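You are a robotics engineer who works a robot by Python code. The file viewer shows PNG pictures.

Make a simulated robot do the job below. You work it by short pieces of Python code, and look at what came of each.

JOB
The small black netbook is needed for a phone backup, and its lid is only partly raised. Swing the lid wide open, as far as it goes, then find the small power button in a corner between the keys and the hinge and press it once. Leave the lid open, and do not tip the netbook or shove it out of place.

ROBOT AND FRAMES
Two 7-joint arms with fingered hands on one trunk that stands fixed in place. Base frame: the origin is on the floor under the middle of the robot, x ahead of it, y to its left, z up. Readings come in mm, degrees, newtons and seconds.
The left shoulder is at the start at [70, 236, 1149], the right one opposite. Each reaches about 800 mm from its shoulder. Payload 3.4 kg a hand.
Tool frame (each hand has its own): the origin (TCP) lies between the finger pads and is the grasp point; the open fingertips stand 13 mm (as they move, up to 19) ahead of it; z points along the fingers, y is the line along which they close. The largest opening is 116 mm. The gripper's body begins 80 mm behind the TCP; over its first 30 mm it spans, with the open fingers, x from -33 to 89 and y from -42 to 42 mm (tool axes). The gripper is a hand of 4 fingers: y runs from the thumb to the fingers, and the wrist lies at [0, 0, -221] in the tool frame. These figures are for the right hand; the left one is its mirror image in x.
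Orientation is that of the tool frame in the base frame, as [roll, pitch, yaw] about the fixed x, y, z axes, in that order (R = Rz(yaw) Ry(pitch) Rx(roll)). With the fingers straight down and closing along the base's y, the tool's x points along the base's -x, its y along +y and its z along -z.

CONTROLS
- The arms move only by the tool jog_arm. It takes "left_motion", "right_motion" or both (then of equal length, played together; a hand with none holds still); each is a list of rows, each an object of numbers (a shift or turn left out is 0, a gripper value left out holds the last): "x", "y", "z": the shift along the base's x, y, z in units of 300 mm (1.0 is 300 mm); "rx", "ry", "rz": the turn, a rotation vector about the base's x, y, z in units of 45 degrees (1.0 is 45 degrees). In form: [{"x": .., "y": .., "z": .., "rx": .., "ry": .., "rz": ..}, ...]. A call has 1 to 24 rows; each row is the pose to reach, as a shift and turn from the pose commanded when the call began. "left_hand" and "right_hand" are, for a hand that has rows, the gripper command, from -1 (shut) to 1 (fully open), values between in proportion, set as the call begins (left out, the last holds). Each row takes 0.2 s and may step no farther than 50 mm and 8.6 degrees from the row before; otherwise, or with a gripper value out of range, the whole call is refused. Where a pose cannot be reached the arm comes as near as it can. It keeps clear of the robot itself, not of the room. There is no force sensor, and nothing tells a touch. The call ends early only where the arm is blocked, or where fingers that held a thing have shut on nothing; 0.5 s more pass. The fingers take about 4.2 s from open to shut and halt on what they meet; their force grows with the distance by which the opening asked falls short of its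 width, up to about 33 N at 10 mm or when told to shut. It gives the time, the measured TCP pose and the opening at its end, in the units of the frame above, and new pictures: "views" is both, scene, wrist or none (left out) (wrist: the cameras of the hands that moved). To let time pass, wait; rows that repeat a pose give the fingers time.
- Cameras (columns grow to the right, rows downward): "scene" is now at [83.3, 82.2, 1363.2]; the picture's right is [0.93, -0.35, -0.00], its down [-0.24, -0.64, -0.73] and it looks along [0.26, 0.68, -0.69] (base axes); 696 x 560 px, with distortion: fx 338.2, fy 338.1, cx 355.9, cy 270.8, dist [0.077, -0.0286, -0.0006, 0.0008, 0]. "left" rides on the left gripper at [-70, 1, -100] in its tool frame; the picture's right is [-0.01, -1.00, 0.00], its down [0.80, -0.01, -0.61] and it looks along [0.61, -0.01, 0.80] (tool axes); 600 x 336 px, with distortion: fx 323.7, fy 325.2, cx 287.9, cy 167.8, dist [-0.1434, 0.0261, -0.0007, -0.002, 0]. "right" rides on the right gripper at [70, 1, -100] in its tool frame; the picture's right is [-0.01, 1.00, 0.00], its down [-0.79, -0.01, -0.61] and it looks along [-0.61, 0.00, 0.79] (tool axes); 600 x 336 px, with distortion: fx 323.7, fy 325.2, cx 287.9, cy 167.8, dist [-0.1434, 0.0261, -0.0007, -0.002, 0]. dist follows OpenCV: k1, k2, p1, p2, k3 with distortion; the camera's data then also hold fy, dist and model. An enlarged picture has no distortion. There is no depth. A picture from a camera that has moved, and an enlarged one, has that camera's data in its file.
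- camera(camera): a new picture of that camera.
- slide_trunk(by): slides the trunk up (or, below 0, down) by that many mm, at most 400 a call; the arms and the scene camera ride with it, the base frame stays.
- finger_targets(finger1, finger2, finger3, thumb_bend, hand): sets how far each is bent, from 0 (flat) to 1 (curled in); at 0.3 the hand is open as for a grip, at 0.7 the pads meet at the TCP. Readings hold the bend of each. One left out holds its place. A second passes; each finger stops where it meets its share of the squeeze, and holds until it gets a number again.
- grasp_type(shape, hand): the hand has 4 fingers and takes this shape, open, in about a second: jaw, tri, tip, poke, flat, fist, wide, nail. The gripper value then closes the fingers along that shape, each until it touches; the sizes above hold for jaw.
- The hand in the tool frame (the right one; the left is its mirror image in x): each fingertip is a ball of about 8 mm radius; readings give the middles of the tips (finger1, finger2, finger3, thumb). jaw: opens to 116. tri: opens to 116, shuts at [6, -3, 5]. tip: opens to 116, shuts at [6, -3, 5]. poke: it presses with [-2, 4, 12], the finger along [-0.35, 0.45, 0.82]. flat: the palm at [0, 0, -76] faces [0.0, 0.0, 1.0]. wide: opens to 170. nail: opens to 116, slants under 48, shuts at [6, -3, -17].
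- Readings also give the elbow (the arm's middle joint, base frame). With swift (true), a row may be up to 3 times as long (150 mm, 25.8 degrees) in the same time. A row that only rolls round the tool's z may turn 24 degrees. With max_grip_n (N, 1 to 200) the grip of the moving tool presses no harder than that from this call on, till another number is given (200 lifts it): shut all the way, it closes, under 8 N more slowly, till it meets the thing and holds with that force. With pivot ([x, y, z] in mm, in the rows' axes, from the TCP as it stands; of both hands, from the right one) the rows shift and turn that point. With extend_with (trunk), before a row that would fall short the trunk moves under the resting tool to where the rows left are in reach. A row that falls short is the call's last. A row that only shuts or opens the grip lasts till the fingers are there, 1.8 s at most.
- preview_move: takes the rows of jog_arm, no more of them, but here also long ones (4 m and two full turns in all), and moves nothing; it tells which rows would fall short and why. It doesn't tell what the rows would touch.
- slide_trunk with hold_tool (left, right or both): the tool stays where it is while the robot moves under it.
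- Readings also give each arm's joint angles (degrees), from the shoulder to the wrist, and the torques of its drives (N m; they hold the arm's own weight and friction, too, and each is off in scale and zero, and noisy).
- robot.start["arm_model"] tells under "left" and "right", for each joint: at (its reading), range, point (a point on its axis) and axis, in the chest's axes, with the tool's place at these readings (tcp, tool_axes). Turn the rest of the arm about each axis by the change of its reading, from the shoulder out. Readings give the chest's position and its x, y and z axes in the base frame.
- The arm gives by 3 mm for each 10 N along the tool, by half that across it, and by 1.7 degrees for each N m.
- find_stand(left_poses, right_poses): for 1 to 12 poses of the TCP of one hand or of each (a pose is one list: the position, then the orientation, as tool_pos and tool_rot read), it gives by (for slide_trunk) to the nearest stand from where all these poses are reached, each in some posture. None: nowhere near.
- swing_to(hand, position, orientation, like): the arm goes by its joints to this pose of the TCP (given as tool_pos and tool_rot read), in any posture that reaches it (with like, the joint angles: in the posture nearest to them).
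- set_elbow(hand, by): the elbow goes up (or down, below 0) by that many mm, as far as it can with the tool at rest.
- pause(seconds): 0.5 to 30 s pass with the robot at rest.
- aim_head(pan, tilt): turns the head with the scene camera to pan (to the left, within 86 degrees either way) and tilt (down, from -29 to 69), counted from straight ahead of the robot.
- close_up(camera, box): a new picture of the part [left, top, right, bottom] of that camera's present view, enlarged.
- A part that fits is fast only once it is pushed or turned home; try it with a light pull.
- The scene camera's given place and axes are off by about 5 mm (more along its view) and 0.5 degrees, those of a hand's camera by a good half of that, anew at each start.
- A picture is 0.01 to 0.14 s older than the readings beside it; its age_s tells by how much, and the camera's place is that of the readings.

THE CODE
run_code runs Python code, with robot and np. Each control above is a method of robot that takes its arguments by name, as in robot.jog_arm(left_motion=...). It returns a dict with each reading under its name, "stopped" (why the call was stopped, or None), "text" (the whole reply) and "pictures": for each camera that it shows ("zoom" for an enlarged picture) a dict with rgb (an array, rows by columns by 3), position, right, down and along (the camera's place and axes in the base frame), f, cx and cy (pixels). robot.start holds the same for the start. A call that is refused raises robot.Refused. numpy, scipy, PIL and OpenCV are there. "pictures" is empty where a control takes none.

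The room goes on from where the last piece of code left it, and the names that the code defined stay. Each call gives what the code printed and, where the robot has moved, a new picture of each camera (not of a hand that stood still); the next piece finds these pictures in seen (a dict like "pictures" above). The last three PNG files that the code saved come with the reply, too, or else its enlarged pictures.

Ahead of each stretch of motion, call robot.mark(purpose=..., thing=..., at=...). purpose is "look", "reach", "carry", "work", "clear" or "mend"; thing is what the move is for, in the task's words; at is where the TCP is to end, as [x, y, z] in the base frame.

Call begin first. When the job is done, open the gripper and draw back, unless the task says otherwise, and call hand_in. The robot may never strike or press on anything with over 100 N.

Request:
begin()

```text
The code runs in /workdir/runs/start0.
time_s: 0.0
left_tool_pos: [340.4, 410.0, 1129.3]
left_tool_rot: [-179.9, 0.0, -180.0]
left_grip_width: 116.2
left_shape: jaw
left_bend: [0.3, 0.3, 0.3, 0.3]
left_fingertips: [[-18.9, 65.6, 4.9], [18.8, 66.0, 4.9], [18.9, -66.1, 4.7], [-19.0, -66.0, 5.0]]
left_joint angles: [21.3, 115.3, 1.9, 110.5, 121.5, -103.1, 109.7]
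left_joint torques: [4.05, 6.82, 4.81, -1.83, 0.01, 0.04, -0.16]
left_elbow: [54.6, 484.3, 1268.7]
right_tool_pos: [472.7, 40.3, 1168.1]
right_tool_rot: [-179.9, -0.1, -180.0]
right_grip_width: 116.1
right_shape: jaw
right_bend: [0.3, 0.3, 0.3, 0.3]
right_fingertips: [[19.2, 66.0, 4.4], [-19.4, 65.8, 5.0], [-19.7, -66.1, 5.2], [19.4, -66.2, 4.6]]
right_joint angles: [111.8, -4.1, -72.4, 52.7, 98.9, -115.2, -27.8]
right_joint torques: [11.97, 1.65, 4.29, -1.34, 0.08, -0.01, 0.15]
right_elbow: [320.2, -187.7, 1253.7]
trunk travel left (down, up): [-655.0, 285.0]
chest position: [2.4, 1.0, 1149.1]
chest axes: [[1.0, 0.0, -0.0022], [0.0, 1.0, -0.0017], [0.0022, 0.0017, 1.0]]
head pan, tilt: [69.2, 43.1]
at 0 s; pictures: scene, right, left
```

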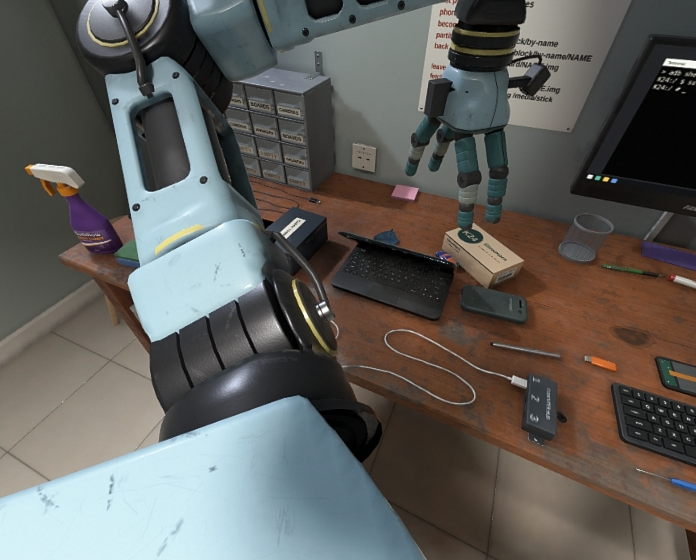

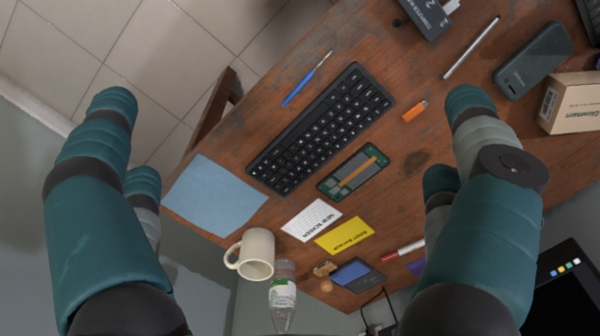

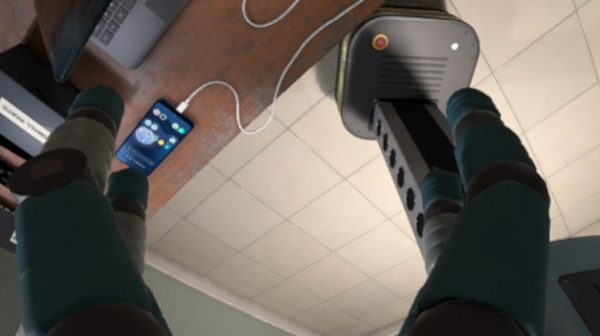

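```python
from PIL import Image
import cv2, json
S=robot.start
print(S.keys())
for k,p in S['pictures'].items():
    print(k,{a:b for a,b in p.items() if a!='rgb'})
print(S['arm_model'])
z=robot.close_up(camera='scene',box=[310,200,490,345])
p=z['pictures']['zoom']; print({a:b for a,b in p.items() if a!='rgb'}, p['rgb'].shape)
Z0=p
z=robot.close_up(camera='left',box=[0,0,240,180]); ZL0=z['pictures']['zoom']
z=robot.close_up(camera='right',box=[440,0,600,140]); ZR0=z['pictures']['zoom']
```

```text
dict_keys(['stopped', 'text', 'time_s', 'left_tool_pos', 'left_tool_rot', 'left_grip_width', 'left_shape', 'left_bend', 'left_fingertips', 'left_joint angles', 'left_joint torques', 'left_elbow', 'right_tool_pos', 'right_tool_rot', 'right_grip_width', 'right_shape', 'right_bend', 'right_fingertips', 'right_joint angles', 'right_joint torques', 'right_elbow', 'trunk travel left (down, up)', 'chest position', 'chest axes', 'head pan, tilt', 'pictures', 'arm_model'])
scene {'position': array([  83.3,   82.2, 1363.2]), 'right': array([ 0.9349, -0.3548, -0.0015]), 'down': array([-0.2441, -0.6402, -0.7284]), 'along': array([ 0.2575,  0.6813, -0.6852]), 'f': 338.2, 'cx': 355.9, 'cy': 270.8, 'fy': 338.1, 'dist': array([ 0.077 , -0.0286, -0.0006,  0.0008,  0.    ]), 'model': 'radial', 'age_s': 0.112}
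right {'position': array([ 402.5,   42.2, 1267.5]), 'right': array([ 9.2e-03,  1.0e+00, -6.0e-04]), 'down': array([ 0.7959, -0.007 ,  0.6054]), 'along': array([ 0.6054, -0.006 , -0.796 ]), 'f': 323.7, 'cx': 287.9, 'cy': 167.8, 'fy': 325.2, 'dist': array([-0.1434,  0.0261, -0.0007, -0.002 ,  0.    ]), 'model': 'radial', 'age_s': 0.123}
left {'position': array([ 408.7,  409.6, 1228.7]), 'right': array([ 0.0087, -1.    ,  0.    ]), 'down': array([-0.7942, -0.0069,  0.6076]), 'along': array([-0.6076, -0.0053, -0.7942]), 'f': 323.7, 'cx': 287.9, 'cy': 167.8, 'fy': 325.2, 'dist': array([-0.1434,  0.0261, -0.0007, -0.002 ,  0.    ]), 'model': 'radial', 'age_s': 0.105}
{'left': {'at': [21.31, 115.34, 1.87, 110.5, 121.49, -103.05, 109.72], 'range': [[-66.0, 170.0], [-23.0, 147.0], [-147.0, 147.0], [2.0, 144.0], [-164.0, 164.0], [-115.0, 115.0], [-172.0, 172.0]], 'point': [[67.5, 167.2, 0.5], [67.5, 234.1, 0.6], [54.6, 308.2, 33.5], [51.0, 480.7, 121.3], [145.0, 472.7, 158.1], [334.1, 404.6, 205.1], [334.3, 404.8, 150.1]], 'axis': [[0.0, -1.0, -0.0017], [0.9308, -0.0006, 0.3655], [0.1564, -0.9031, -0.4], [0.3606, 0.4292, -0.8281], [-0.9161, 0.33, -0.2279], [-0.338, -0.9411, -0.0041], [-0.0034, -0.0032, 1.0]], 'slides': [False, False, False, False, False, False, False], 'tcp': [334.8, 405.3, -16.3], 'tool_axes': [[-1.0, 0.0006, -0.0034], [0.0006, 1.0, 0.0032], [0.0034, 0.0032, -1.0]]}, 'right': {'at': [111.78, -4.14, -72.42, 52.71, 98.85, -115.21, -27.78], 'range': [[-66.0, 170.0], [-23.0, 147.0], [-147.0, 147.0], [2.0, 144.0], [-164.0, 164.0], [-115.0, 115.0], [-172.0, 172.0]], 'point': [[67.5, -171.2, -0.1], [67.5, -238.1, -0.2], [143.4, -232.2, 30.4], [315.5, -191.3, 109.0], [380.5, -128.5, 154.7], [467.2, 36.5, 243.3], [467.4, 36.6, 188.3]], 'axis': [[0.0, -1.0, -0.0017], [0.3731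, 0.0016, -0.9278], [0.9254, 0.0715, 0.3722], [-0.3354, -0.3028, 0.8921], [0.4203, 0.7994, 0.4293], [0.8847, -0.4661, 0.0019], [0.0035, 0.0024, -1.0]], 'slides': [False, False, False, False, False, False, False], 'tcp': [468.0, 37.0, 21.9], 'tool_axes': [[-1.0, 0.0, -0.0035], [0.0, 1.0, 0.0024], [0.0035, 0.0024, -1.0]]}}
{'position': array([  83.3,   82.2, 1363.2]), 'right': array([ 0.9349, -0.3548, -0.0015]), 'down': array([-0.2441, -0.6402, -0.7284]), 'along': array([ 0.2575,  0.6813, -0.6852]), 'f': 1315.8, 'cx': 179.3, 'cy': 274.1, 'age_s': 0.112} (562, 696, 3)
at 0 s; pictures: 002_zoom.png, 003_zoom.png, 004_zoom.png
```

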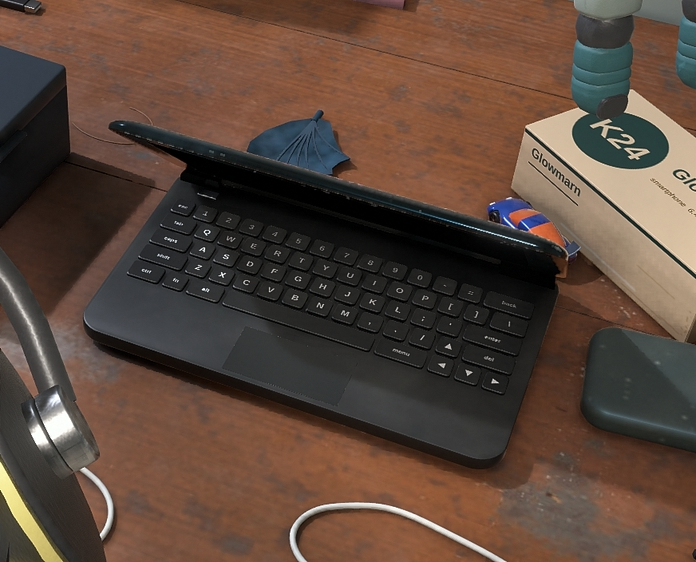

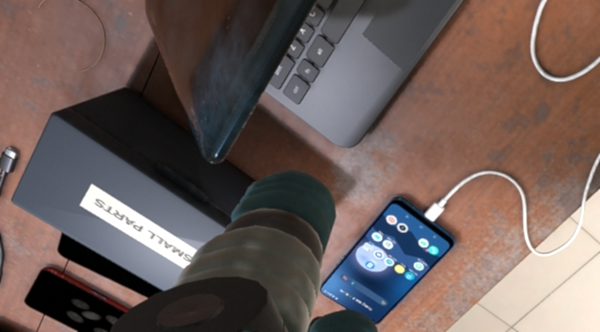

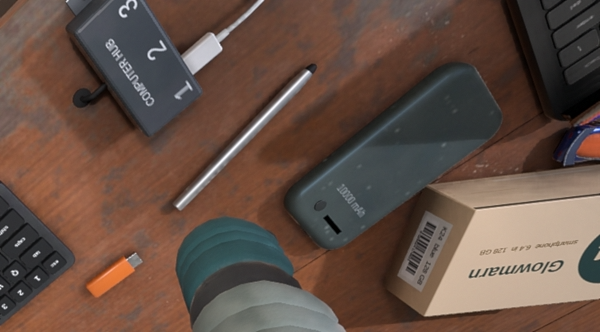

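```python
def ray(p,u,v):
    if 'dist' in p and p.get('dist') is not None:
        K=np.array([[p['f'],0,p['cx']],[0,p.get('fy',p['f']),p['cy']],[0,0,1]])
        x,y=cv2.undistortPoints(np.array([[[u,v]]],float),K,np.array(p['dist'],float))[0,0]
    else:
        x,y=(u-p['cx'])/p['f'],(v-p['cy'])/p['f']
    d=p['along']+x*p['right']+y*p['down']
    return np.array(p['position'],float),d/np.linalg.norm(d)
def proj(p,P):
    d=np.array(P,float)-p['position']
    x,y,z=d@p['right'],d@p['down'],d@p['along']
    x/=z;y/=z
    if 'dist' in p and p.get('dist') is not None:
        k1,k2,p1,p2,k3=p['dist'];r=x*x+y*y;s=1+k1*r+k2*r*r+k3*r**3
        x,y=x*s+2*p1*x*y+p2*(r+2*x*x),y*s+p1*(r+2*y*y)+2*p2*x*y
    return np.array([p['cx']+p['f']*x,p['cy']+p.get('fy',p['f'])*y])
def tri(*rs):
    A=np.zeros((3,3));b=np.zeros(3)
    for o,d in rs:
        M=np.eye(3)-np.outer(d,d);A+=M;b+=M@o
    P=np.linalg.solve(A,b)
    return P.round(1),[round(float(np.linalg.norm(np.cross(P-o,d))),1) for o,d in rs]
def onz(p,u,v,z):
    o,d=ray(p,u,v);return (o+d*(z-o[2])/d[2]).round(1)
def zoom(cam,box):
    return robot.close_up(camera=cam,box=box)['pictures']['zoom']
def save(p,name,gamma=0.6,sc=1):
    im=(255*(p['rgb']/255.)**gamma).astype(np.uint8)
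    im=Image.fromarray(im)
    if sc!=1: im=im.resize((int(im.width*sc),int(im.height*sc)),Image.LANCZOS)
    im.save(name)
print('lid corner L',tri(ray(Z0,112,124),ray(ZL0,214,160)))
print('base corner FL',tri(ray(Z0,86,326),ray(ZL0,348,145)))
print('ctrl key',tri(ray(Z0,146,270),ray(ZL0,295,89)))
print('shift key',tri(ray(Z0,162,256),ray(ZL0,283,70)))
print('base FR',tri(ray(Z0,497,461),ray(ZR0,562,115)))
Z1=zoom('scene',[325,220,400,295]);save(Z1,'a.png')
Z2=zoom('scene',[400,245,475,325]);save(Z2,'b.png')
ZL1=zoom('left',[40,0,200,90]);save(ZL1,'c.png',0.8)
```

```text
lid corner L (array([271.2, 681.5, 889.2]), [6.0, 6.0])
base corner FL (array([237.6, 648.1, 763.9]), [5.0, 5.0])
ctrl key (array([288.1, 675.1, 772.1]), [5.3, 5.3])
shift key (array([302.4, 680. , 774.2]), [6.9, 6.9])
base FR (array([487.7, 524.1, 750.9]), [57.6, 57.6])
at 0 s; pictures: a.png, b.png, c.png
```

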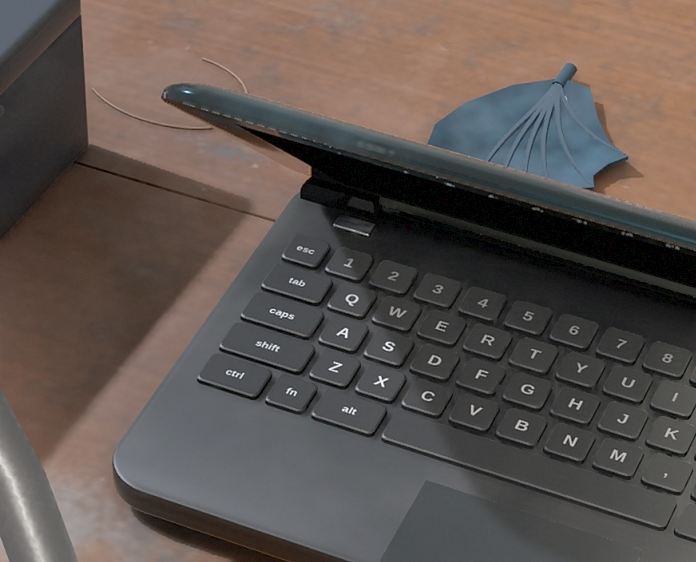

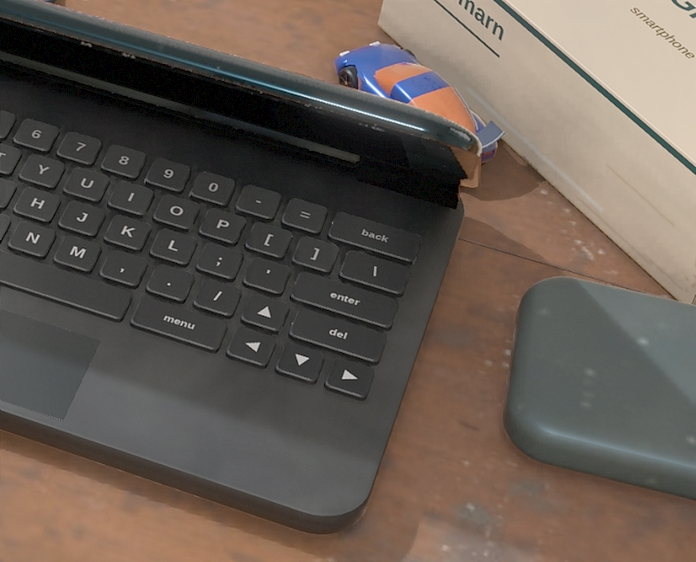

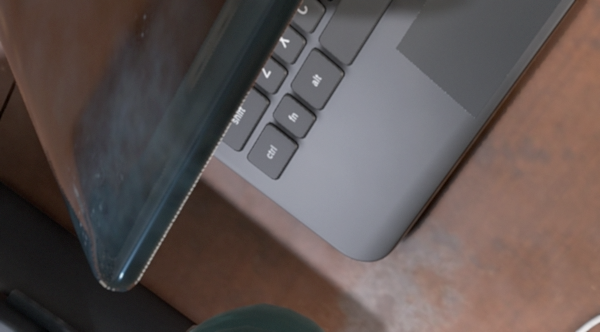

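```python
Z3=zoom('scene',[440,220,640,380]);save(Z3,'a.png',0.8)
ZR1=zoom('right',[520,0,600,70]);save(ZR1,'b.png',0.6)
Z4=zoom('scene',[395,140,515,240]);save(Z4,'c.png',0.8)
print(ZR1['rgb'].shape)
```

```text
(332, 600, 3)
at 0 s; pictures: a.png, b.png, c.png
```

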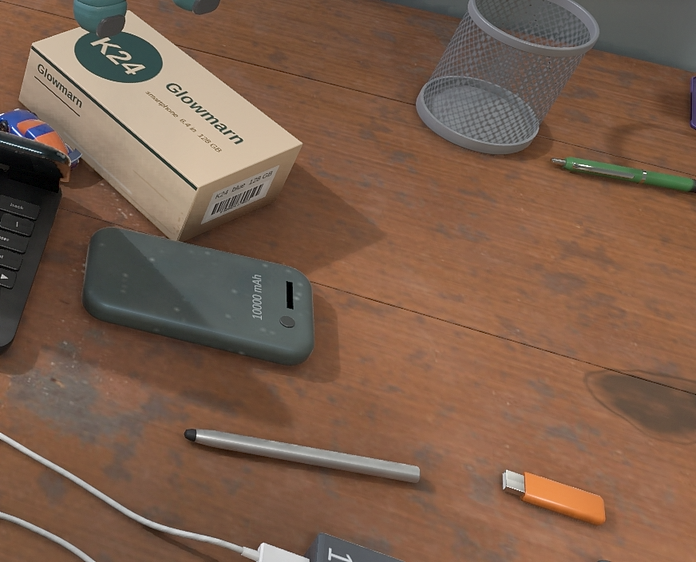

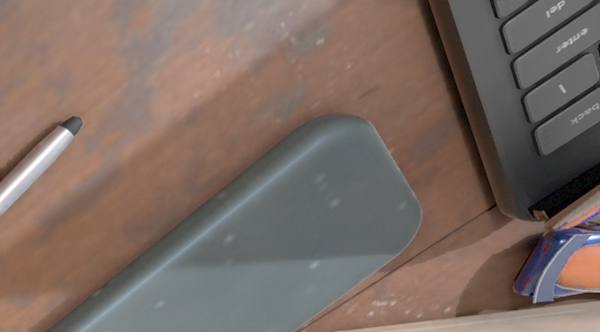

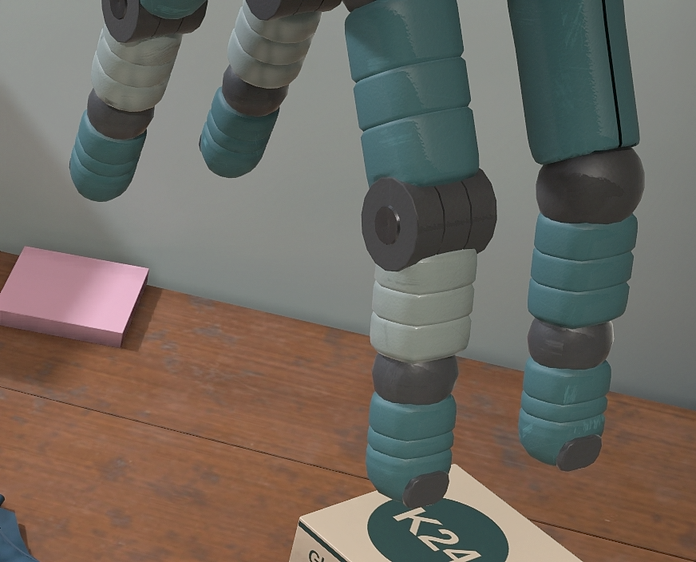

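```python
from scipy.spatial.transform import Rotation as Rot
from scipy.optimize import least_squares
def Rm(rpy): return Rot.from_euler('xyz',rpy,degrees=True).as_matrix()
RL=Rm(S['left_tool_rot']);PL=np.array(S['left_tool_pos'])
tips=[PL+RL@np.array(t) for t in S['left_fingertips']]
for t in tips: print(t.round(1),proj(Z4,t).round(1))
obs={
'ctrl':[('s',Z1,235,375),('l',ZL1,272,152)],
'fn':[('s',Z1,292,392),('l',ZL1,294,117)],
'alt':[('s',Z1,349,409),('l',ZL1,316,80)],
'shift':[('s',Z1,267,345),('l',ZL1,239,115)],
'del':[('s',Z2,338,334),('r',ZR1,555,10)],
'enter':[('s',Z2,345,299),('r',ZR1,572,43)],
'back':[('s',Z2,374,236),('r',ZR1,587,113)],
'bsl':[('s',Z2,374,270),('r',ZR1,563,88)],
'stytip':[('s',Z3,186,434),('r',ZR0,316,66)],
'styend':[('s',Z3,419,474),('r',ZR0,178,206)],
'pbbtn':[('s',Z3,287,321),('r',ZR0,320,205)],
'pbdisp':[('s',Z3,290,295),('r',ZR0,332,225)],
'boxc':[('s',Z3,198,188),('r',ZR0,474,207)],
'boxc2':[('s',Z3,302,143),('r',ZR0,425,316)],
}
for k,v in obs.items(): print(k,tri(*[ray(p,u,w) for c,p,u,w in v]))
```

```text
[ 359.3  475.6 1124.3] [247.9 179.2]
[ 321.6  476.  1124.3] [118.9 203.4]
[ 321.5  343.9 1124.7] [414.5 486.2]
[ 359.4  344.  1124.4] [564.  449.9]
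ctrl (array([287.8, 674. , 772. ]), [5.0, 5.0])
fn (array([302.8, 658.5, 772.9]), [5.0, 5.0])
alt (array([317.7, 643.8, 773.3]), [5.0, 5.0])
shift (array([303.1, 683. , 772.7]), [5.5, 5.5])
del (array([456.4, 531.9, 770.4]), [0.9, 0.9])
enter (array([467.3, 545.6, 770.3]), [0.8, 0.8])
back (array([491.3, 567.1, 772. ]), [1.2, 1.2])
bsl (array([482.7, 552.5, 771.5]), [1.5, 1.5])
stytip (array([493.4, 374.1, 760.9]), [0.9, 0.9])
styend (array([595.9, 300.1, 768.7]), [0.9, 0.9])
pbbtn (array([593.5, 412.6, 777.4]), [0.7, 0.7])
pbdisp (array([610.9, 430.2, 776.7]), [0.5, 0.5])
boxc (array([582.8, 503.9, 813.8]), [2.1, 2.1])
boxc2 (array([676.6, 515.4, 815.5]), [1.3, 1.3])
at 0 s; pictures: none, as the robot has not moved
```

```python
def corr(p,c):
    q=dict(p);R=Rot.from_rotvec(np.radians(c[3:6])).as_matrix()
    q['position']=p['position']+c[:3]
    for a in('right','down','along'):q[a]=R@p[a]
    return q
tipobs=[(229,151),(100,174),(406,464),(559,430)]
def res(x):
    C={'s':x[:6],'l':x[6:12],'r':x[12:18]}
    r=[]
    for i,(k,v) in enumerate(obs.items()):
        P=x[18+3*i:21+3*i]
        for c,p,u,w in v:
            o,d=ray(corr(p,C[c]),u,w); r+=list(np.cross(P-o,d)/0.7)
    for t,(u,w) in zip(tips,tipobs):
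        o,d=ray(corr(Z4,C['s']),u,w); r+=list(np.cross(t-o,d)/1.5)
    zs=np.array([x[20+3*i] for i in range(8)]); r+=list((zs-zs.mean())/0.7)
    r+=list(x[:3]/4)+list(x[3:6]/0.4)+list(x[6:9]/2.5)+list(x[9:12]/0.3)+list(x[12:15]/2.5)+list(x[15:18]/0.3)
    return np.array(r)
x0=np.concatenate([np.zeros(18)]+[tri(*[ray(p,u,w) for c,p,u,w in v])[0] for v in obs.values()])
sol=least_squares(res,x0);x=sol.x
print(sol.cost,x[:18].reshape(3,6).round(2))
for i,k in enumerate(obs):print(k,x[18+3*i:21+3*i].round(1))
CS,CL,CR=x[:6],x[6:12],x[12:18]
zk=np.mean([x[20+3*i] for i in range(8)])
z0,z1,z2,z3=[corr(p,CS) for p in(Z0,Z1,Z2,Z3)]
zl0,zl1=corr(ZL0,CL),corr(ZL1,CL);zr0,zr1=corr(ZR0,CR),corr(ZR1,CR)
esc=onz(z1,305,249,zk);back=onz(z2,374,236,zk);ctrl=onz(z1,235,375,zk);ra=onz(z2,349,376,zk)
print(esc,back,ctrl,ra)
for a,b in((esc,back),(ctrl,ra)):print(np.degrees(np.arctan2(*(b-a)[[1,0]])),np.linalg.norm(b-a))
print('lid corner',tri(ray(z1,168,95),ray(zl1,116,284)))
print('button',onz(z1,354,225,zk))
print('crack', tri(ray(z2,461,238),ray(zr1,497,207)))
```

```text
10.741119133298215 [[ 6.99  4.13 -7.53 -0.31  0.05 -0.06]
 [-0.42  0.49  0.36  0.08  0.05  0.03]
 [-0.35 -3.34  0.96 -0.13 -0.01 -0.16]]
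ctrl [289.8 670.8 771.4]
fn [304.6 656.  771.5]
alt [319.4 641.6 771.4]
shift [304.9 680.2 771.4]
del [457.  525.  771.4]
enter [467.7 538.5 771.4]
back [492.2 560.9 771.5]
bsl [483.4 546.2 771.5]
stytip [494.4 370.3 759.9]
styend [598.7 298.5 763.6]
pbbtn [595.7 410.2 773.4]
pbdisp [613.2 428.  772.4]
boxc [584.3 500.5 810.8]
boxc2 [679.7 513.6 810.3]
[334.8 722.6 771.4] [492.4 561.  771.4] [289.7 670.4 771.4] [450.6 507.3 771.4]
-45.71795464490643 225.72620583352742
-45.3890394375319 229.10787852014167
lid corner (array([273.2, 678.5, 886.9]), [0.1, 0.1])
button [355.8 728.6 771.4]
crack (array([529.3, 559.5, 759.8]), [0.7, 0.7])
at 0 s; pictures: none, as the robot has not moved
```

```python
a=np.radians(-45.5);U=np.array([np.cos(a),np.sin(a),0]);V=np.array([-np.sin(a),np.cos(a),0]);W=np.array([0,0,1.])
O=(esc+back+ctrl+ra)/4;O[2]=0
def N(P):d=np.array(P)-O;return np.array([d@U,d@V,d[2]]).round(1)
def B(u,v,z):return O+u*U+v*V+z*W
print(O)
zd=770
for n,p,u,w,z in[('left edge',z1,200,333,zd),('left edge back',z1,298,199,zd),('left edge front',z1,120,445,zd-2),('front edge top L',z1,200,512,zd),('front edge top R',z2,200,478,zd),('front bottom R',z2,200,495,758),('right edge',z2,425,340,zd),('right edge b',z2,462,215,zd),('hinge L',z1,303,190,zd+5),('hinge R',z2,456,197,zd+5),('button',z1,354,225,zk),
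 ('btn c1',z1,333,223,zk),('btn c2',z1,369,233,zk),('btn c3',z1,375,224,zk),('btn c4',z1,340,215,zk),
 ('esc',z1,305,249,zk),('1',z1,349,263,zk),('ctrl',z1,235,375,zk),('ra',z2,349,376,zk),('back',z2,374,236,zk),
 ('leaf tip',z1,570,68,760),('leaf',z1,440,125,760),('leaf',z1,625,158,760),('car',z2,365,55,775),('car',z2,490,135,780),('box top',z0,525,127,810),('box top',z0,631,90,810),('box top',z3,198,188,810),('parts box',z0,69,153,755),('pad',z1,428,481,zd),('pad',z2,100,341,zd),('pad',z2,64,419,zd)]:
    print(n,N(onz(p,u,w,z)))
print('lid corner',N([273.2,678.5,886.9]))
# lid top edge: intersect rays with the planes
def onu(p,u,w,uu):
    o,d=ray(p,u,w);t=(uu-(o-O)@U)/(d@U);return N(o+t*d)
def onv(p,u,w,vv):
    o,d=ray(p,u,w);t=(vv-(o-O)@V)/(d@V);return N(o+t*d)
print('scene cam',N(z1['position']),'left cam',N(zl1['position']))
def line2(p,u,w):
    o,d=ray(p,u,w);return N(o)[1:],np.array([d@V,d[2]])
def x2(a,b):
    t=np.linalg.solve(np.array([a[1],-b[1]]).T,b[0]-a[0]);return (a[0]+t[0]*a[1]).round(1)
for s in[(z1,290,139),(z1,540,210),(z2,90,45)]:
  for l in[(zl1,190,192),(zl1,250,89)]:
    print(x2(line2(*s),line2(*l)))
print('right lid corner',N(onz(z2,474,140,887)))
print('shoulders',N([70,236,1149]),N([70,-236,1149]),'tcps',N(PL),N(S['right_tool_pos']))
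```

```text
[391.875 615.325   0.   ]
left edge [-131.5  -19.   770. ]
left edge back [-131.    60.2  770. ]
left edge front [-132.2  -76.7  768. ]
front edge top L [-94.2 -94.5 770. ]
front edge top R [ 86.5 -94.2 770. ]
front bottom R [ 87.  -90.9 758. ]
right edge [137.   -6.2 770. ]
right edge b [134.6  58.3 770. ]
hinge L [-129.   60.  775.]
hinge R [130.8  60.9 775. ]
button [-106.1   53.7  771.4]
btn c1 [-113.3   51.6  771.4]
btn c2 [-99.4  51.9 771.4]
btn c3 [-99.4  57.3 771.4]
btn c4 [-112.9   56.7  771.4]
esc [-116.5   34.5  771.4]
1 [-99.3  34.  771.4]
ctrl [-110.9  -34.3  771.4]
ra [118.2 -33.8 771.4]
back [109.2  33.6 771.4]
leaf tip [-72.9 188.6 760. ]
leaf [-105.4  133.9  760. ]
leaf [-34.6 144.2 760. ]
car [ 82.3 122.9 775. ]
car [134.9  92.3 780. ]
box top [ 79.9 166.  810. ]
box top [137.4 239.6 810. ]
box top [216.8  59.  810. ]
parts box [-225.1   71.5  755. ]
pad [-33.7 -51.7 770. ]
pad [ 38.6 -51.8 770. ]
pad [ 39.3 -89.  770. ]
lid corner [-128.2  -40.4  886.9]
scene cam [ 165.9 -585.9 1355.7] left cam [ 157.9 -132.1 1229.1]
[-45.3 887.8]
[-44.8 887.3]
[-45.3 887.8]
[-44.8 887.4]
[-45.4 888.2]
[-44.9 887.8]
right lid corner [136.9 -37.9 887. ]
shoulders [  44.9 -495.4 1149. ] [ 381.6 -826.3 1149. ] tcps [ 110.4 -180.6 1129.3] [ 466.8 -345.4 1168.1]
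at 0 s; pictures: none, as the robot has not moved
```

```python
HV,HZ=66.,774.
def lidpt(th,r,off,u=2.):
    t=np.radians(th)
    return B(u,HV-r*np.cos(t)+off*np.sin(t),HZ+r*np.sin(t)+off*np.cos(t))
def Rtool(pitch,yaw=0,roll=0):
    R0=np.array([-W,-U,V]).T
    return Rot.from_rotvec(np.radians(yaw)*W).as_matrix()@Rot.from_rotvec(-np.radians(pitch)*U).as_matrix()@R0@Rot.from_euler('z',roll,degrees=True).as_matrix()
def rpy(R):return Rot.from_matrix(R).as_euler('xyz',degrees=True)
print(robot.find_stand(right_poses=[list(B(105,-70,782))+list(rpy(Rtool(30,20,180)))])['text'])
robot.mark(purpose='reach',thing='netbook lid',at=[float(v) for v in lidpt(45,147,-14)])
r=robot.grasp_type(shape='poke',hand='left');print(r['text'])
Z5=zoom('scene',[385,90,545,250]);save(Z5,'a.png',0.8)
```

```text
by: None
time_s: 1.6
left_tool_pos: [340.0, 409.6, 1129.6]
left_tool_rot: [-179.8, 0.0, -180.0]
left_grip_width: 0.0
left_shape: poke
left_bend: [0.71, 0.73, 0.73, 0.7]
left_fingertips: [[-18.5, 13.4, -16.9], [18.8, 11.5, -18.7], [19.3, -11.5, -19.3], [-2.7, -0.3, 5.3]]
left_joint angles: [21.3, 115.4, 1.9, 110.5, 121.6, -103.1, 109.8]
left_joint torques: [4.48, 6.74, 4.86, -1.95, -0.03, 0.01, -0.14]
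left_elbow: [54.6, 484.3, 1268.7]
right_tool_pos: [472.5, 40.1, 1167.7]
right_tool_rot: [-179.9, -0.1, -180.0]
right_grip_width: 116.1
right_shape: jaw
right_bend: [0.3, 0.3, 0.3, 0.3]
right_fingertips: [[19.2, 66.0, 4.4], [-19.4, 65.8, 5.0], [-19.7, -66.1, 5.2], [19.4, -66.2, 4.6]]
right_joint angles: [111.7, -4.1, -72.4, 52.8, 98.9, -115.2, -27.7]
right_joint torques: [12.26, 1.9, 4.37, -1.37, 0.05, 0.02, 0.1]
right_elbow: [320.2, -187.7, 1253.7]
trunk travel left (down, up): [-655.0, 285.0]
chest position: [2.4, 1.0, 1149.1]
chest axes: [[1.0, 0.0, -0.0022], [0.0, 1.0, -0.0017], [0.0022, 0.0017, 1.0]]
head pan, tilt: [69.2, 43.1]
at 2 s; pictures: scene, left, a.png
```

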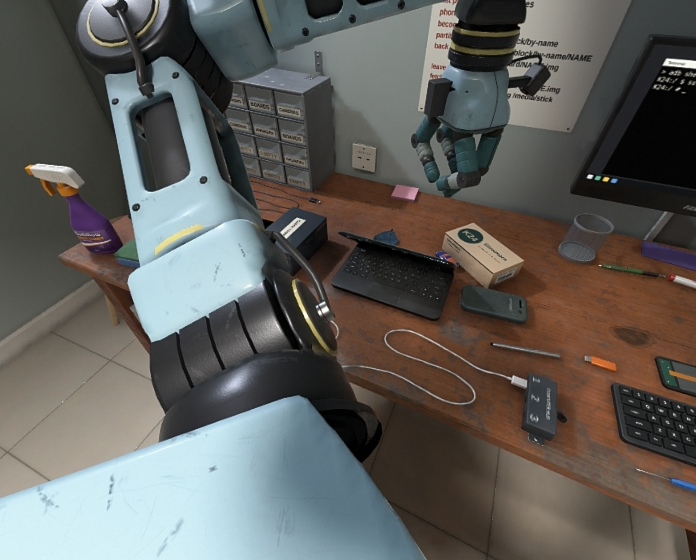

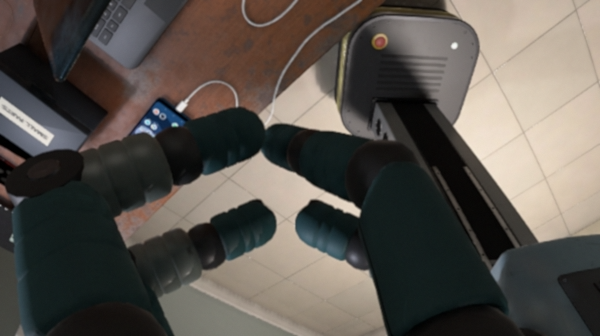

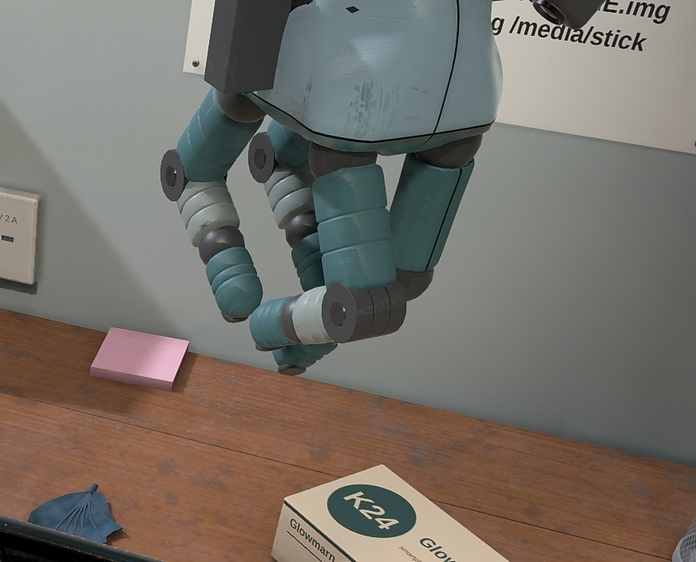

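```python
TIP=np.array([-2.7,-0.3,5.3])
cmdP=np.array([340.2,409.8,1129.5]);cmdR=Rm([-179.85,0,-180])
def rows(poses):
    out=[]
    for P,R in poses:
        d=(P-cmdP)/300;w=np.degrees(Rot.from_matrix(R@cmdR.T).as_rotvec())/45
        out.append(dict(zip(('x','y','z','rx','ry','rz'),map(float,list(d)+list(w)))))
    return out
def tp(tip,R):return (tip-R@TIP,R)
def steps(poses):
    pp=[(cmdP,cmdR)]+poses
    return [(round(float(np.linalg.norm(b[0]-a[0]))),round(float(np.degrees(Rot.from_matrix(b[1]@a[1].T).magnitude())),1)) for a,b in zip(pp,pp[1:])]
def tipof(r):return np.array(r['left_tool_pos'])+Rm(r['left_tool_rot'])@np.array(r['left_fingertips'][3])
def go(poses,**k):
    global cmdP,cmdR,last
    r=robot.jog_arm(left_motion=rows(poses),**k);last=r
    cmdP,cmdR=poses[-1]
    print('stopped',r['stopped'],'t',r['time_s'],'tip',N(tipof(r)),'cmd tip',N(cmdP+cmdR@TIP),'rot err',round(float(np.degrees(Rot.from_matrix(Rm(r['left_tool_rot'])@cmdR.T).magnitude())),2))
    print('  q',r['left_joint angles'],'tq',r['left_joint torques'],'elbow',N(r['left_elbow']),'thumb',r['left_fingertips'][3],'chest',r['chest position'])
    return r
def slerp(R0,R1,s):return Rot.from_rotvec(s*Rot.from_matrix(R1@R0.T).as_rotvec()).as_matrix()@R0
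def bez(ps,s):
    ps=[np.array(p,float) for p in ps]
    while len(ps)>1:ps=[a+(b-a)*s for a,b in zip(ps,ps[1:])]
    return ps[0]
def ease(n):
    t=np.arange(1,n+1)/n;return 0.35*t+0.65*(3*t*t-2*t**3)
AM=S['arm_model']['left']
def fk(q,chest=np.array([2.4,1,1149.1])):
    R=np.eye(3);t=np.zeros(3);pts=[]
    for i in range(7):
        p=np.array(AM['point'][i]);ax=np.array(AM['axis'][i]);pts.append(R@p+t)
        Ri=Rot.from_rotvec(np.radians(q[i]-AM['at'][i])*ax/np.linalg.norm(ax)).as_matrix()
        t=t+R@(p-Ri@p);R=R@Ri
    C=np.array(S['chest axes']).T
    return C@(R@np.array(AM['tcp'])+t)+chest,C@R@np.array(AM['tool_axes']).T,[C@p+chest for p in pts]
t0=cmdP+cmdR@TIP
for yaw in(0,-15):
    R1=Rtool(12,yaw)
    path=[tp(bez([t0,B(70,-165,1020),B(2,-150,885),B(2,-90,876)],s),slerp(cmdR,R1,s)) for s in ease(18)]
    print(steps(path))
    more=[tp(lidpt(th,147,-10),Rtool(12+(th-45)*0.4,yaw)) for th in(45,70,100,125,145)]+[tp(B(-106,53,780),Rtool(62,yaw))]
    print(robot.preview_move(left_motion=rows(path+more))['text'])
```

```text
[(9, 2.2), (13, 3.2), (16, 4.0), (19, 4.7), (22, 5.3), (24, 5.8), (25, 6.1), (26, 6.3), (25, 6.5), (24, 6.5), (21, 6.3), (19, 6.1), (16, 5.8), (13, 5.3), (11, 4.7), (8, 4.0), (7, 3.2), (5, 2.2)]
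left hand would fall short: row 8, 9, 10, 11, 12, 13, 14, 15, 16, 17, 18, 19, 20 (row 8: joint 4 at its end (1 is at the shoulder); short by 23.0 mm and 6.0 degrees; another posture of the arm reaches the last pose; with extend_with the robot looks for a place from which the rows are in reach)
left fingertips at the last pose, as now bent (base frame): [[347.0, 739.0, 808.0], [324.0, 713.0, 792.0], [339.0, 697.0, 792.0], [353.0, 726.0, 781.0]]
[(9, 2.1), (13, 3.0), (16, 3.7), (20, 4.4), (22, 5.0), (24, 5.4), (25, 5.7), (26, 6.0), (25, 6.1), (24, 6.1), (21, 6.0), (19, 5.7), (16, 5.4), (13, 5.0), (11, 4.4), (8, 3.7), (7, 3.0), (5, 2.1)]
left hand would fall short: row 8, 9, 10, 11, 12, 13, 14, 15, 16, 17, 18, 19 (row 8: joint 4 at its end (1 is at the shoulder); short by 12.0 mm and 3.0 degrees; another posture of the arm reaches the last pose; with extend_with the robot looks for a place from which the rows are in reach)
left fingertips at the last pose, as now bent (base frame): [[350.0, 741.0, 808.0], [322.0, 721.0, 792.0], [332.0, 702.0, 792.0], [353.0, 726.0, 781.0]]
at 2 s; pictures: scene
```

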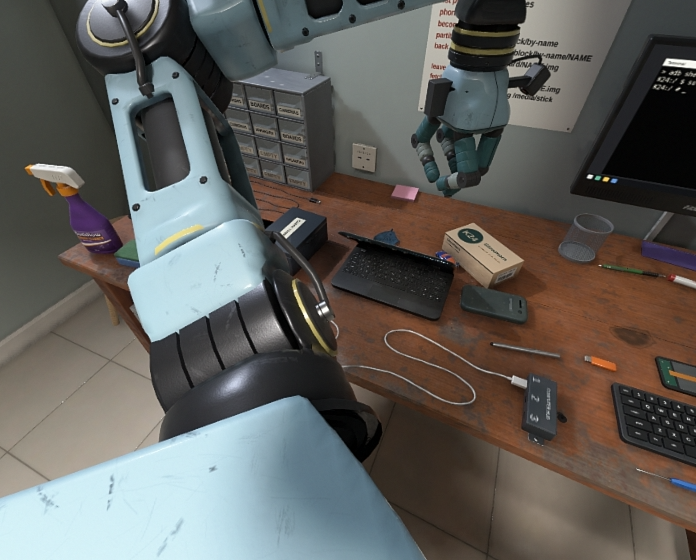

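```python
q0=np.array(AM['at'])
for q4 in(2,60,90,110,130,144):
    q=q0.copy();q[3]=q4;P,R,pts=fk(q);print(q4,np.linalg.norm(pts[5]-pts[1]).round())
SH=pts[1]
def wd(poses):return [round(float(np.linalg.norm(P-221*R[:,2]-SH))) for P,R in poses]
print(wd(path+more))
def mk(yaw,pitch,u,vpre,c1,c2,pw=1.,n=18):
    R1=Rtool(pitch,yaw)
    path=[tp(bez([t0,c1,c2,B(u,vpre,876)],s),slerp(cmdR,R1,s**pw)) for s in ease(n)]
    more=[tp(lidpt(th,147,-10,u),Rtool(pitch+(th-45)*0.35,yaw)) for th in(45,70,100,125,145)]+[tp(B(-106,53,780),Rtool(62,yaw))]
    return path,more
for yaw,pitch in((0,12),(-20,12),(-30,12),(-40,10),(25,12)):
    path,more=mk(yaw,pitch,2,-75,B(70,-140,1020),B(2,-130,880),1.3)
    print(yaw,wd(path+more))
    print(robot.preview_move(left_motion=rows(path+more))['text'].split('\n')[0])
```

```text
2 578.0
60 529.0
90 449.0
110 379.0
130 297.0
144 235.0
[370, 355, 336, 314, 291, 267, 246, 230, 221, 220, 227, 239, 254, 270, 285, 298, 308, 315, 348, 352, 419, 496, 556, 509]
0 [375, 367, 356, 340, 322, 302, 282, 263, 247, 237, 234, 238, 248, 260, 274, 287, 298, 306, 330, 335, 402, 477, 536, 496]
left hand would fall short: row 11, 12, 13, 16, 17, 18, 19 (row 11: joint 4 at its end (1 is at the shoulder); short by 21.0 mm and 7.0 degrees; another posture of the arm reaches the last pose; with extend_with the robot looks for a place from which the rows are in reach)
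-20 [376, 368, 357, 343, 326, 308, 290, 275, 264, 258, 259, 266, 277, 291, 304, 317, 327, 335, 358, 363, 425, 496, 552, 515]
left hand would fall short: row 16, 17, 18, 19 (row 16: joint 2, 7 at its end (1 is at the shoulder); short by 7.0 mm and 4.0 degrees; another posture of the arm reaches the last pose; with extend_with the robot looks for a place from which the rows are in reach)
-30 [376, 368, 357, 344, 328, 312, 296, 283, 274, 272, 276, 285, 298, 313, 327, 341, 351, 359, 382, 388, 448, 515, 568, 528]
left hand would fall short: row 23, 24 (row 23: joint 1, 7 at its end (1 is at the shoulder); short by 23.0 mm and 3.0 degrees; another posture of the arm reaches the last pose; with extend_with the robot looks for a place from which the rows are in reach)
-40 [376, 368, 358, 345, 330, 314, 300, 290, 284, 286, 293, 306, 322, 340, 357, 372, 384, 392, 415, 420, 475, 537, 586, 544]
left hand would fall short: row 17, 18 (row 17: joint 2, 5 at its end (1 is at the shoulder); short by 5.0 mm and 4.0 degrees; another posture of the arm reaches the last pose; with extend_with the robot looks for a place from which the rows are in reach)
25 [375, 367, 355, 339, 320, 298, 276, 255, 238, 227, 224, 231, 243, 260, 278, 296, 310, 321, 346, 353, 419, 492, 549, 493]
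left hand would fall short: row 10, 11, 12, 13, 14, 15, 16, 17, 18, 19, 20, 21, 22, 23, 24 (row 10: joint 4 at its end (1 is at the shoulder); short by 23.0 mm and 8.0 degrees; another posture of the arm reaches the last pose; with extend_with the robot looks for a place from which the rows are in reach)
at 2 s; pictures: scene
```

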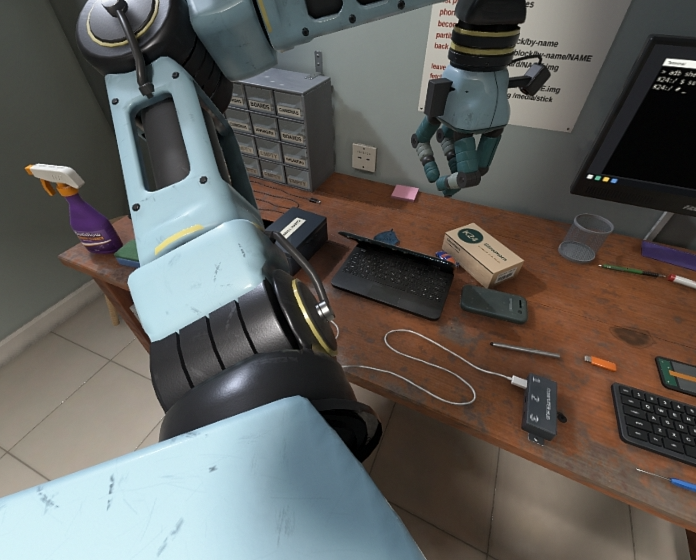

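```python
rng=np.array(AM['range'])
AX=[np.array(a)/np.linalg.norm(a) for a in AM['axis']];PT=[np.array(p) for p in AM['point']]
CH=np.array(S['chest axes']).T
def rod(a,t):
    K=np.array([[0,-a[2],a[1]],[a[2],0,-a[0]],[-a[1],a[0],0]]);return np.eye(3)+np.sin(t)*K+(1-np.cos(t))*K@K
def fkj(q,dz=0):
    R=np.eye(3);t=np.zeros(3);pts=[];axs=[];ch=np.array([2.4,1,1149.1+dz])
    for i in range(7):
        pts.append(CH@(R@PT[i]+t)+ch);axs.append(CH@R@AX[i])
        Ri=rod(AX[i],np.radians(q[i]-AM['at'][i]));t=t+R@(PT[i]-Ri@PT[i]);R=R@Ri
    P=CH@(R@np.array(AM['tcp'])+t)+ch
    J=np.array([np.concatenate([np.cross(a,P-p)/200,a]) for a,p in zip(axs,pts)]).T
    return P,CH@R@np.array(AM['tool_axes']).T,pts,J
def ik(q,P,R,dz=0,it=30):
    q=q.copy()
    for _ in range(it):
        p,r,pts,J=fkj(q,dz);e=np.concatenate([(P-p)/200,Rot.from_matrix(R@r.T).as_rotvec()])
        if np.linalg.norm(e)<1e-3:break
        dq=J.T@np.linalg.solve(J@J.T+1e-3*np.eye(6),e)
        q=np.clip(q+np.degrees(dq)*min(1,0.2/np.abs(dq).max()),rng[:,0],rng[:,1])
    return q,np.linalg.norm(e),pts
def track(poses,q,dz=0,show=True):
    for i,(P,R) in enumerate(poses):
        q,e,pts=ik(q,P,R,dz)
        if show:print(i+1,q.round().astype(int),round(e,3),'elb',N(pts[3]).round(),'wr',N(pts[5]).round())
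    return q
for yaw in(-20,-30):
    path,more=mk(yaw,12,2,-75,B(70,-140,1020),B(2,-130,880),1.3)
    track(path+more,q0)
```

```text
1 [  23  114   -1  111  119 -102  109] 0.0 elb [-145. -333. 1261.] wr [ 105. -180. 1343.]
2 [  29  112   -7  113  117 -101  109] 0.0 elb [-153. -334. 1250.] wr [  98. -181. 1331.]
3 [ 38 112 -17 116 114 -98 109] 0.0 elb [-163. -341. 1240.] wr [  87. -183. 1316.]
4 [ 45 115 -27 119 112 -92 108] 0.0 elb [-174. -357. 1240.] wr [  73. -188. 1297.]
5 [ 50 119 -37 123 110 -84 106] 0.0 elb [-185. -378. 1243.] wr [  57. -195. 1274.]
6 [ 54 124 -46 127 107 -74 105] 0.0 elb [-194. -401. 1245.] wr [  40. -204. 1248.]
7 [ 57 129 -55 132 102 -64 105] 0.0 elb [-201. -423. 1247.] wr [  21. -215. 1219.]
8 [ 59 133 -64 135  96 -53 106] 0.0 elb [-206. -443. 1247.] wr [   2. -228. 1187.]
9 [ 60 136 -73 138  87 -42 110] 0.0 elb [-209. -458. 1247.] wr [ -17. -240. 1154.]
10 [ 61 138 -83 139  73 -31 117] 0.001 elb [-211. -467. 1243.] wr [ -34. -252. 1119.]
11 [ 67 138 -95 139  54 -25 128] 0.0 elb [-220. -476. 1219.] wr [ -48. -263. 1084.]
12 [  79  140 -108  137   37  -22  134] 0.0 elb [-228. -493. 1177.] wr [ -59. -273. 1050.]
13 [  91  143 -120  135   25  -20  136] 0.001 elb [-228. -513. 1132.] wr [ -68. -280. 1019.]
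14 [ 101  147 -128  132   15  -16  137] 0.014 elb [-222. -528. 1092.] wr [ -72. -283.  991.]
15 [ 107  147 -133  128    0  -12  147] 0.122 elb [-216. -524. 1067.] wr [ -65. -278.  970.]
16 [ 112  147 -137  126  -18   -9  161] 0.222 elb [-209. -519. 1048.] wr [ -59. -270.  955.]
17 [ 117  147 -139  124  -34   -7  172] 0.339 elb [-202. -513. 1031.] wr [ -52. -262.  948.]
18 [ 121  147 -140  123  -39   -4  172] 0.481 elb [-195. -506. 1016.] wr [ -42. -251.  948.]
19 [ 125  147 -140  116  -35   -5  172] 0.257 elb [-188. -500. 1004.] wr [ -59. -233.  934.]
20 [ 106  129 -128  114   -7  -15  172] 0.001 elb [-217. -441. 1089.] wr [ -71. -194.  986.]
21 [ 67 108 -94  97  31 -11 159] 0.0 elb [-185. -348. 1170.] wr [ -65. -102. 1036.]
22 [ 30  95 -55  74  95 -17  98] 0.0 elb [-140. -294. 1157.] wr [ -58.  -23. 1044.]
23 [ 41  75 -48  47  95 -36  77] 0.0 elb [ -88. -262. 1094.] wr [ -52.   34. 1030.]
24 [ 17  96 -64  66 136 -25  63] 0.0 elb [-143. -296. 1158.] wr [-144.  -49.  979.]
1 [  23  114   -1  111  119 -102  109] 0.0 elb [-145. -333. 1261.] wr [ 105. -180. 1343.]
2 [  29  112   -7  113  117 -101  109] 0.0 elb [-153. -334. 1249.] wr [  97. -180. 1331.]
3 [ 38 112 -17 115 114 -98 108] 0.0 elb [-163. -341. 1239.] wr [  86. -182. 1316.]
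4 [ 46 115 -28 119 112 -92 107] 0.0 elb [-174. -358. 1239.] wr [  71. -186. 1297.]
5 [ 51 119 -38 123 111 -84 104] 0.0 elb [-185. -379. 1242.] wr [  54. -193. 1274.]
6 [ 55 124 -47 127 108 -74 102] 0.0 elb [-195. -402. 1243.] wr [  35. -201. 1248.]
7 [ 58 129 -56 130 104 -64 101] 0.0 elb [-203. -424. 1243.] wr [  14. -210. 1219.]
8 [ 61 133 -66 133 100 -53 100] 0.0 elb [-208. -444. 1242.] wr [  -8. -221. 1188.]
9 [ 62 136 -75 135  93 -42  99] 0.0 elb [-212. -461. 1239.] wr [ -29. -232. 1154.]
10 [ 63 138 -85 136  86 -30 100] 0.0 elb [-215. -471. 1235.] wr [ -48. -243. 1119.]
11 [ 66 139 -94 135  75 -19 105] 0.001 elb [-218. -476. 1224.] wr [ -66. -253. 1085.]
12 [  73  139 -105  133   61  -13  110] 0.0 elb [-225. -486. 1196.] wr [ -80. -260. 1051.]
13 [  84  141 -116  130   52   -8  112] 0.0 elb [-229. -500. 1158.] wr [ -92. -266. 1019.]
14 [  92  143 -124  126   47   -4  110] 0.0 elb [-228. -511. 1125.] wr [-100. -270.  991.]
15 [  99  145 -129  123   44    1  108] 0.0 elb [-224. -518. 1099.] wr [-105. -271.  966.]
16 [ 104  146 -133  120   42    5  107] 0.0 elb [-219. -522. 1079.] wr [-108. -270.  946.]
17 [ 108  147 -136  117   41    9  106] 0.0 elb [-215. -522. 1064.] wr [-109. -269.  931.]
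18 [ 110  147 -138  115   41   11  105] 0.001 elb [-211. -522. 1054.] wr [-109. -267.  921.]
19 [ 114  142 -139  109   42   11  106] 0.0 elb [-210. -493. 1047.] wr [-109. -237.  915.]
20 [ 101  127 -124  108   49    1  115] 0.001 elb [-219. -435. 1105.] wr [-105. -178.  987.]
21 [ 35 109 -74  91  52   8 142] 0.0 elb [-166. -330. 1206.] wr [ -96.  -87. 1036.]
22 [-36 115 -25  66  47  22 172] 0.001 elb [ -77. -260. 1218.] wr [ -86.  -10. 1044.]
23 [-66 129 -26  41  69  39 172] 0.503 elb [-1.000e+00 -2.280e+02  1.191e+03] wr [ -67.   49. 1083.]
24 [-66 121 -35  60  63  39 172] 0.03 elb [ -38. -236. 1180.] wr [-160.  -40.  981.]
at 2 s; pictures: none, as the robot has not moved
```

```python
def ik_elb(q,P,R,ez,dz=0):
    def f(q):
        p,r,pts,J=fkj(q,dz);return np.concatenate([(P-p),200*Rot.from_matrix(R@r.T).as_rotvec(),[0.1*(pts[3][2]-ez)]])
    s=least_squares(f,np.clip(q,rng[:,0]+1,rng[:,1]-1),bounds=(rng[:,0],rng[:,1]));return s.x,s.cost
rs=np.random.RandomState(0)
for yaw in(-25,):
  P1,R1=tp(B(-10,-95,885),Rtool(12,yaw))
  for ez in(890,930,980,1050,1120):
    found=[]
    for k in range(14):
        q,c=ik_elb(rs.uniform(rng[:,0],rng[:,1]),P1,R1,ez)
        if c<0.01 and not any(np.abs(q-f).max()<3 for f in found):found.append(q)
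    for q in found:print(yaw,ez,q.round().astype(int),N(fkj(q)[2][3]).round(),'dq',np.abs(q-q0).max().round())
```

```text
-25 890 [  17  -17   95  122 -120   82 -165] [ 136. -480.  890.] dq 275.0
-25 890 [-21 -11  68 122  78 -51  28] [   4. -578.  890.] dq 127.0
-25 890 [ 17 -17  95 122  60 -82  15] [ 136. -480.  890.] dq 132.0
-25 930 [ -40   -1   56  122  -91   31 -149] [ -84. -600.  930.] dq 259.0
-25 930 [-40  -1  56 122  89 -31  31] [ -84. -600.  930.] dq 116.0
-25 930 [ 39 -12 111 122  47 -98   3] [ 182. -401.  930.] dq 127.0
-25 980 [  55   -4  122  122   32 -109  -10] [ 194. -338.  980.] dq 120.0
-25 980 [-55  10  48 122 105 -14  26] [-148. -594.  980.] dq 105.0
-25 980 [ -55   10   48  122  -75   14 -154] [-148. -594.  980.] dq 264.0
-25 1120 [  92  139 -137  122  -92  -27 -113] [-228. -500. 1120.] dq 222.0
-25 1120 [  92  139 -137  122   88   27   67] [-228. -500. 1120.] dq 139.0
at 2 s; pictures: none, as the robot has not moved
```

```python
def plan(y0,p0,r0,u,y1,p1,r1,pw,vpre=-80):
    R1=Rtool(p0,y0,r0)
    path=[tp(bez([t0,B(60,-140,1030),B(u,-135,890),B(u,vpre,877)],s),slerp(cmdR,R1,s**pw)) for s in ease(16)]
    R2=Rtool(p1,y1,r1)
    sw=[tp(lidpt(th,147,-10,u),slerp(R1,R2,(th-45)/90)) for th in np.arange(45,146,10)]
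    return path,sw
def score(par):
    path,sw=plan(*par);q=q0.copy();trav=0;mar=1e9;mx=0
    for P,R in path+sw:
        qn,e,pts=ik(q,P,R,it=12)
        if e>0.005:return None
        trav+=np.linalg.norm(qn-q);mx=max(mx,np.abs(qn-q).max());q=qn
        mar=min(mar,(q-rng[:,0]).min(),(rng[:,1]-q).min())
    return round(trav),round(mar,1),round(mx)
import time;t=time.time();out=[]
while time.time()-t<25:
    par=(rs.choice([-25,-30,-35,-40]),rs.choice([10,15,20]),rs.choice([-15,0,15,30]),rs.choice([-10,-30]),rs.choice([0,-10,-20]),rs.choice([35,45,55]),rs.choice([-15,0,15]),rs.choice([1.3,1.8]))
    s=score(par)
    if s:out.append((s,tuple(map(float,par))))
out.sort(key=lambda o:o[0][0]-10*o[0][1]);print(len(out))
for o in out[:25]:print(o)
```

```text
121
((364, np.float64(7.1), 13), (-35.0, 20.0, 15.0, -10.0, -20.0, 45.0, 0.0, 1.3))
((378, np.float64(7.1), 14), (-35.0, 20.0, 30.0, -10.0, -20.0, 45.0, 0.0, 1.3))
((375, np.float64(6.8), 15), (-30.0, 20.0, 15.0, -30.0, -20.0, 45.0, 0.0, 1.8))
((378, np.float64(7.1), 14), (-35.0, 20.0, 30.0, -10.0, -20.0, 45.0, 0.0, 1.3))
((378, np.float64(7.1), 14), (-35.0, 20.0, 30.0, -10.0, -20.0, 45.0, 0.0, 1.3))
((382, np.float64(7.1), 23), (-30.0, 20.0, -15.0, -10.0, -20.0, 55.0, 15.0, 1.3))
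((382, np.float64(6.8), 22), (-30.0, 20.0, 15.0, -30.0, -10.0, 55.0, 15.0, 1.8))
((406, np.float64(8.8), 22), (-35.0, 15.0, 15.0, -10.0, -10.0, 55.0, 15.0, 1.8))
((387, np.float64(6.8), 21), (-30.0, 20.0, 15.0, -30.0, -20.0, 35.0, 0.0, 1.8))
((364, np.float64(4.1), 15), (-30.0, 20.0, 30.0, -30.0, -10.0, 45.0, 15.0, 1.3))
((377, np.float64(5.3), 21), (-30.0, 20.0, 15.0, -30.0, -20.0, 45.0, -15.0, 1.3))
((377, np.float64(5.3), 21), (-30.0, 20.0, 15.0, -30.0, -20.0, 45.0, -15.0, 1.3))
((380, np.float64(5.5), 19), (-30.0, 15.0, 15.0, -30.0, -10.0, 45.0, 15.0, 1.8))
((400, np.float64(7.1), 25), (-30.0, 20.0, -15.0, -10.0, -20.0, 55.0, 0.0, 1.3))
((389, np.float64(5.9), 20), (-35.0, 15.0, 30.0, -10.0, -20.0, 35.0, 0.0, 1.3))
((428, np.float64(9.5), 25), (-35.0, 20.0, 30.0, -10.0, -10.0, 55.0, -15.0, 1.8))
((402, np.float64(6.8), 24), (-30.0, 20.0, 15.0, -30.0, -10.0, 55.0, 0.0, 1.8))
((392, np.float64(5.7), 20), (-25.0, 10.0, -15.0, -30.0, -20.0, 35.0, 15.0, 1.8))
((394, np.float64(5.9), 15), (-35.0, 15.0, 30.0, -10.0, -20.0, 45.0, 0.0, 1.3))
((392, np.float64(5.7), 20), (-25.0, 10.0, -15.0, -30.0, -20.0, 35.0, 15.0, 1.8))
((376, np.float64(3.7), 17), (-30.0, 15.0, 0.0, -10.0, -10.0, 45.0, 15.0, 1.8))
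((378, np.float64(3.7), 19), (-30.0, 20.0, 0.0, -10.0, -20.0, 45.0, -15.0, 1.8))
((414, np.float64(7.1), 21), (-30.0, 20.0, -15.0, -10.0, -10.0, 55.0, 0.0, 1.3))
((385, np.float64(4.0), 20), (-30.0, 15.0, 15.0, -30.0, -10.0, 45.0, 15.0, 1.3))
((418, np.float64(7.1), 37), (-35.0, 20.0, 30.0, -10.0, -20.0, 55.0, -15.0, 1.3))
at 2 s; pictures: none, as the robot has not moved
```

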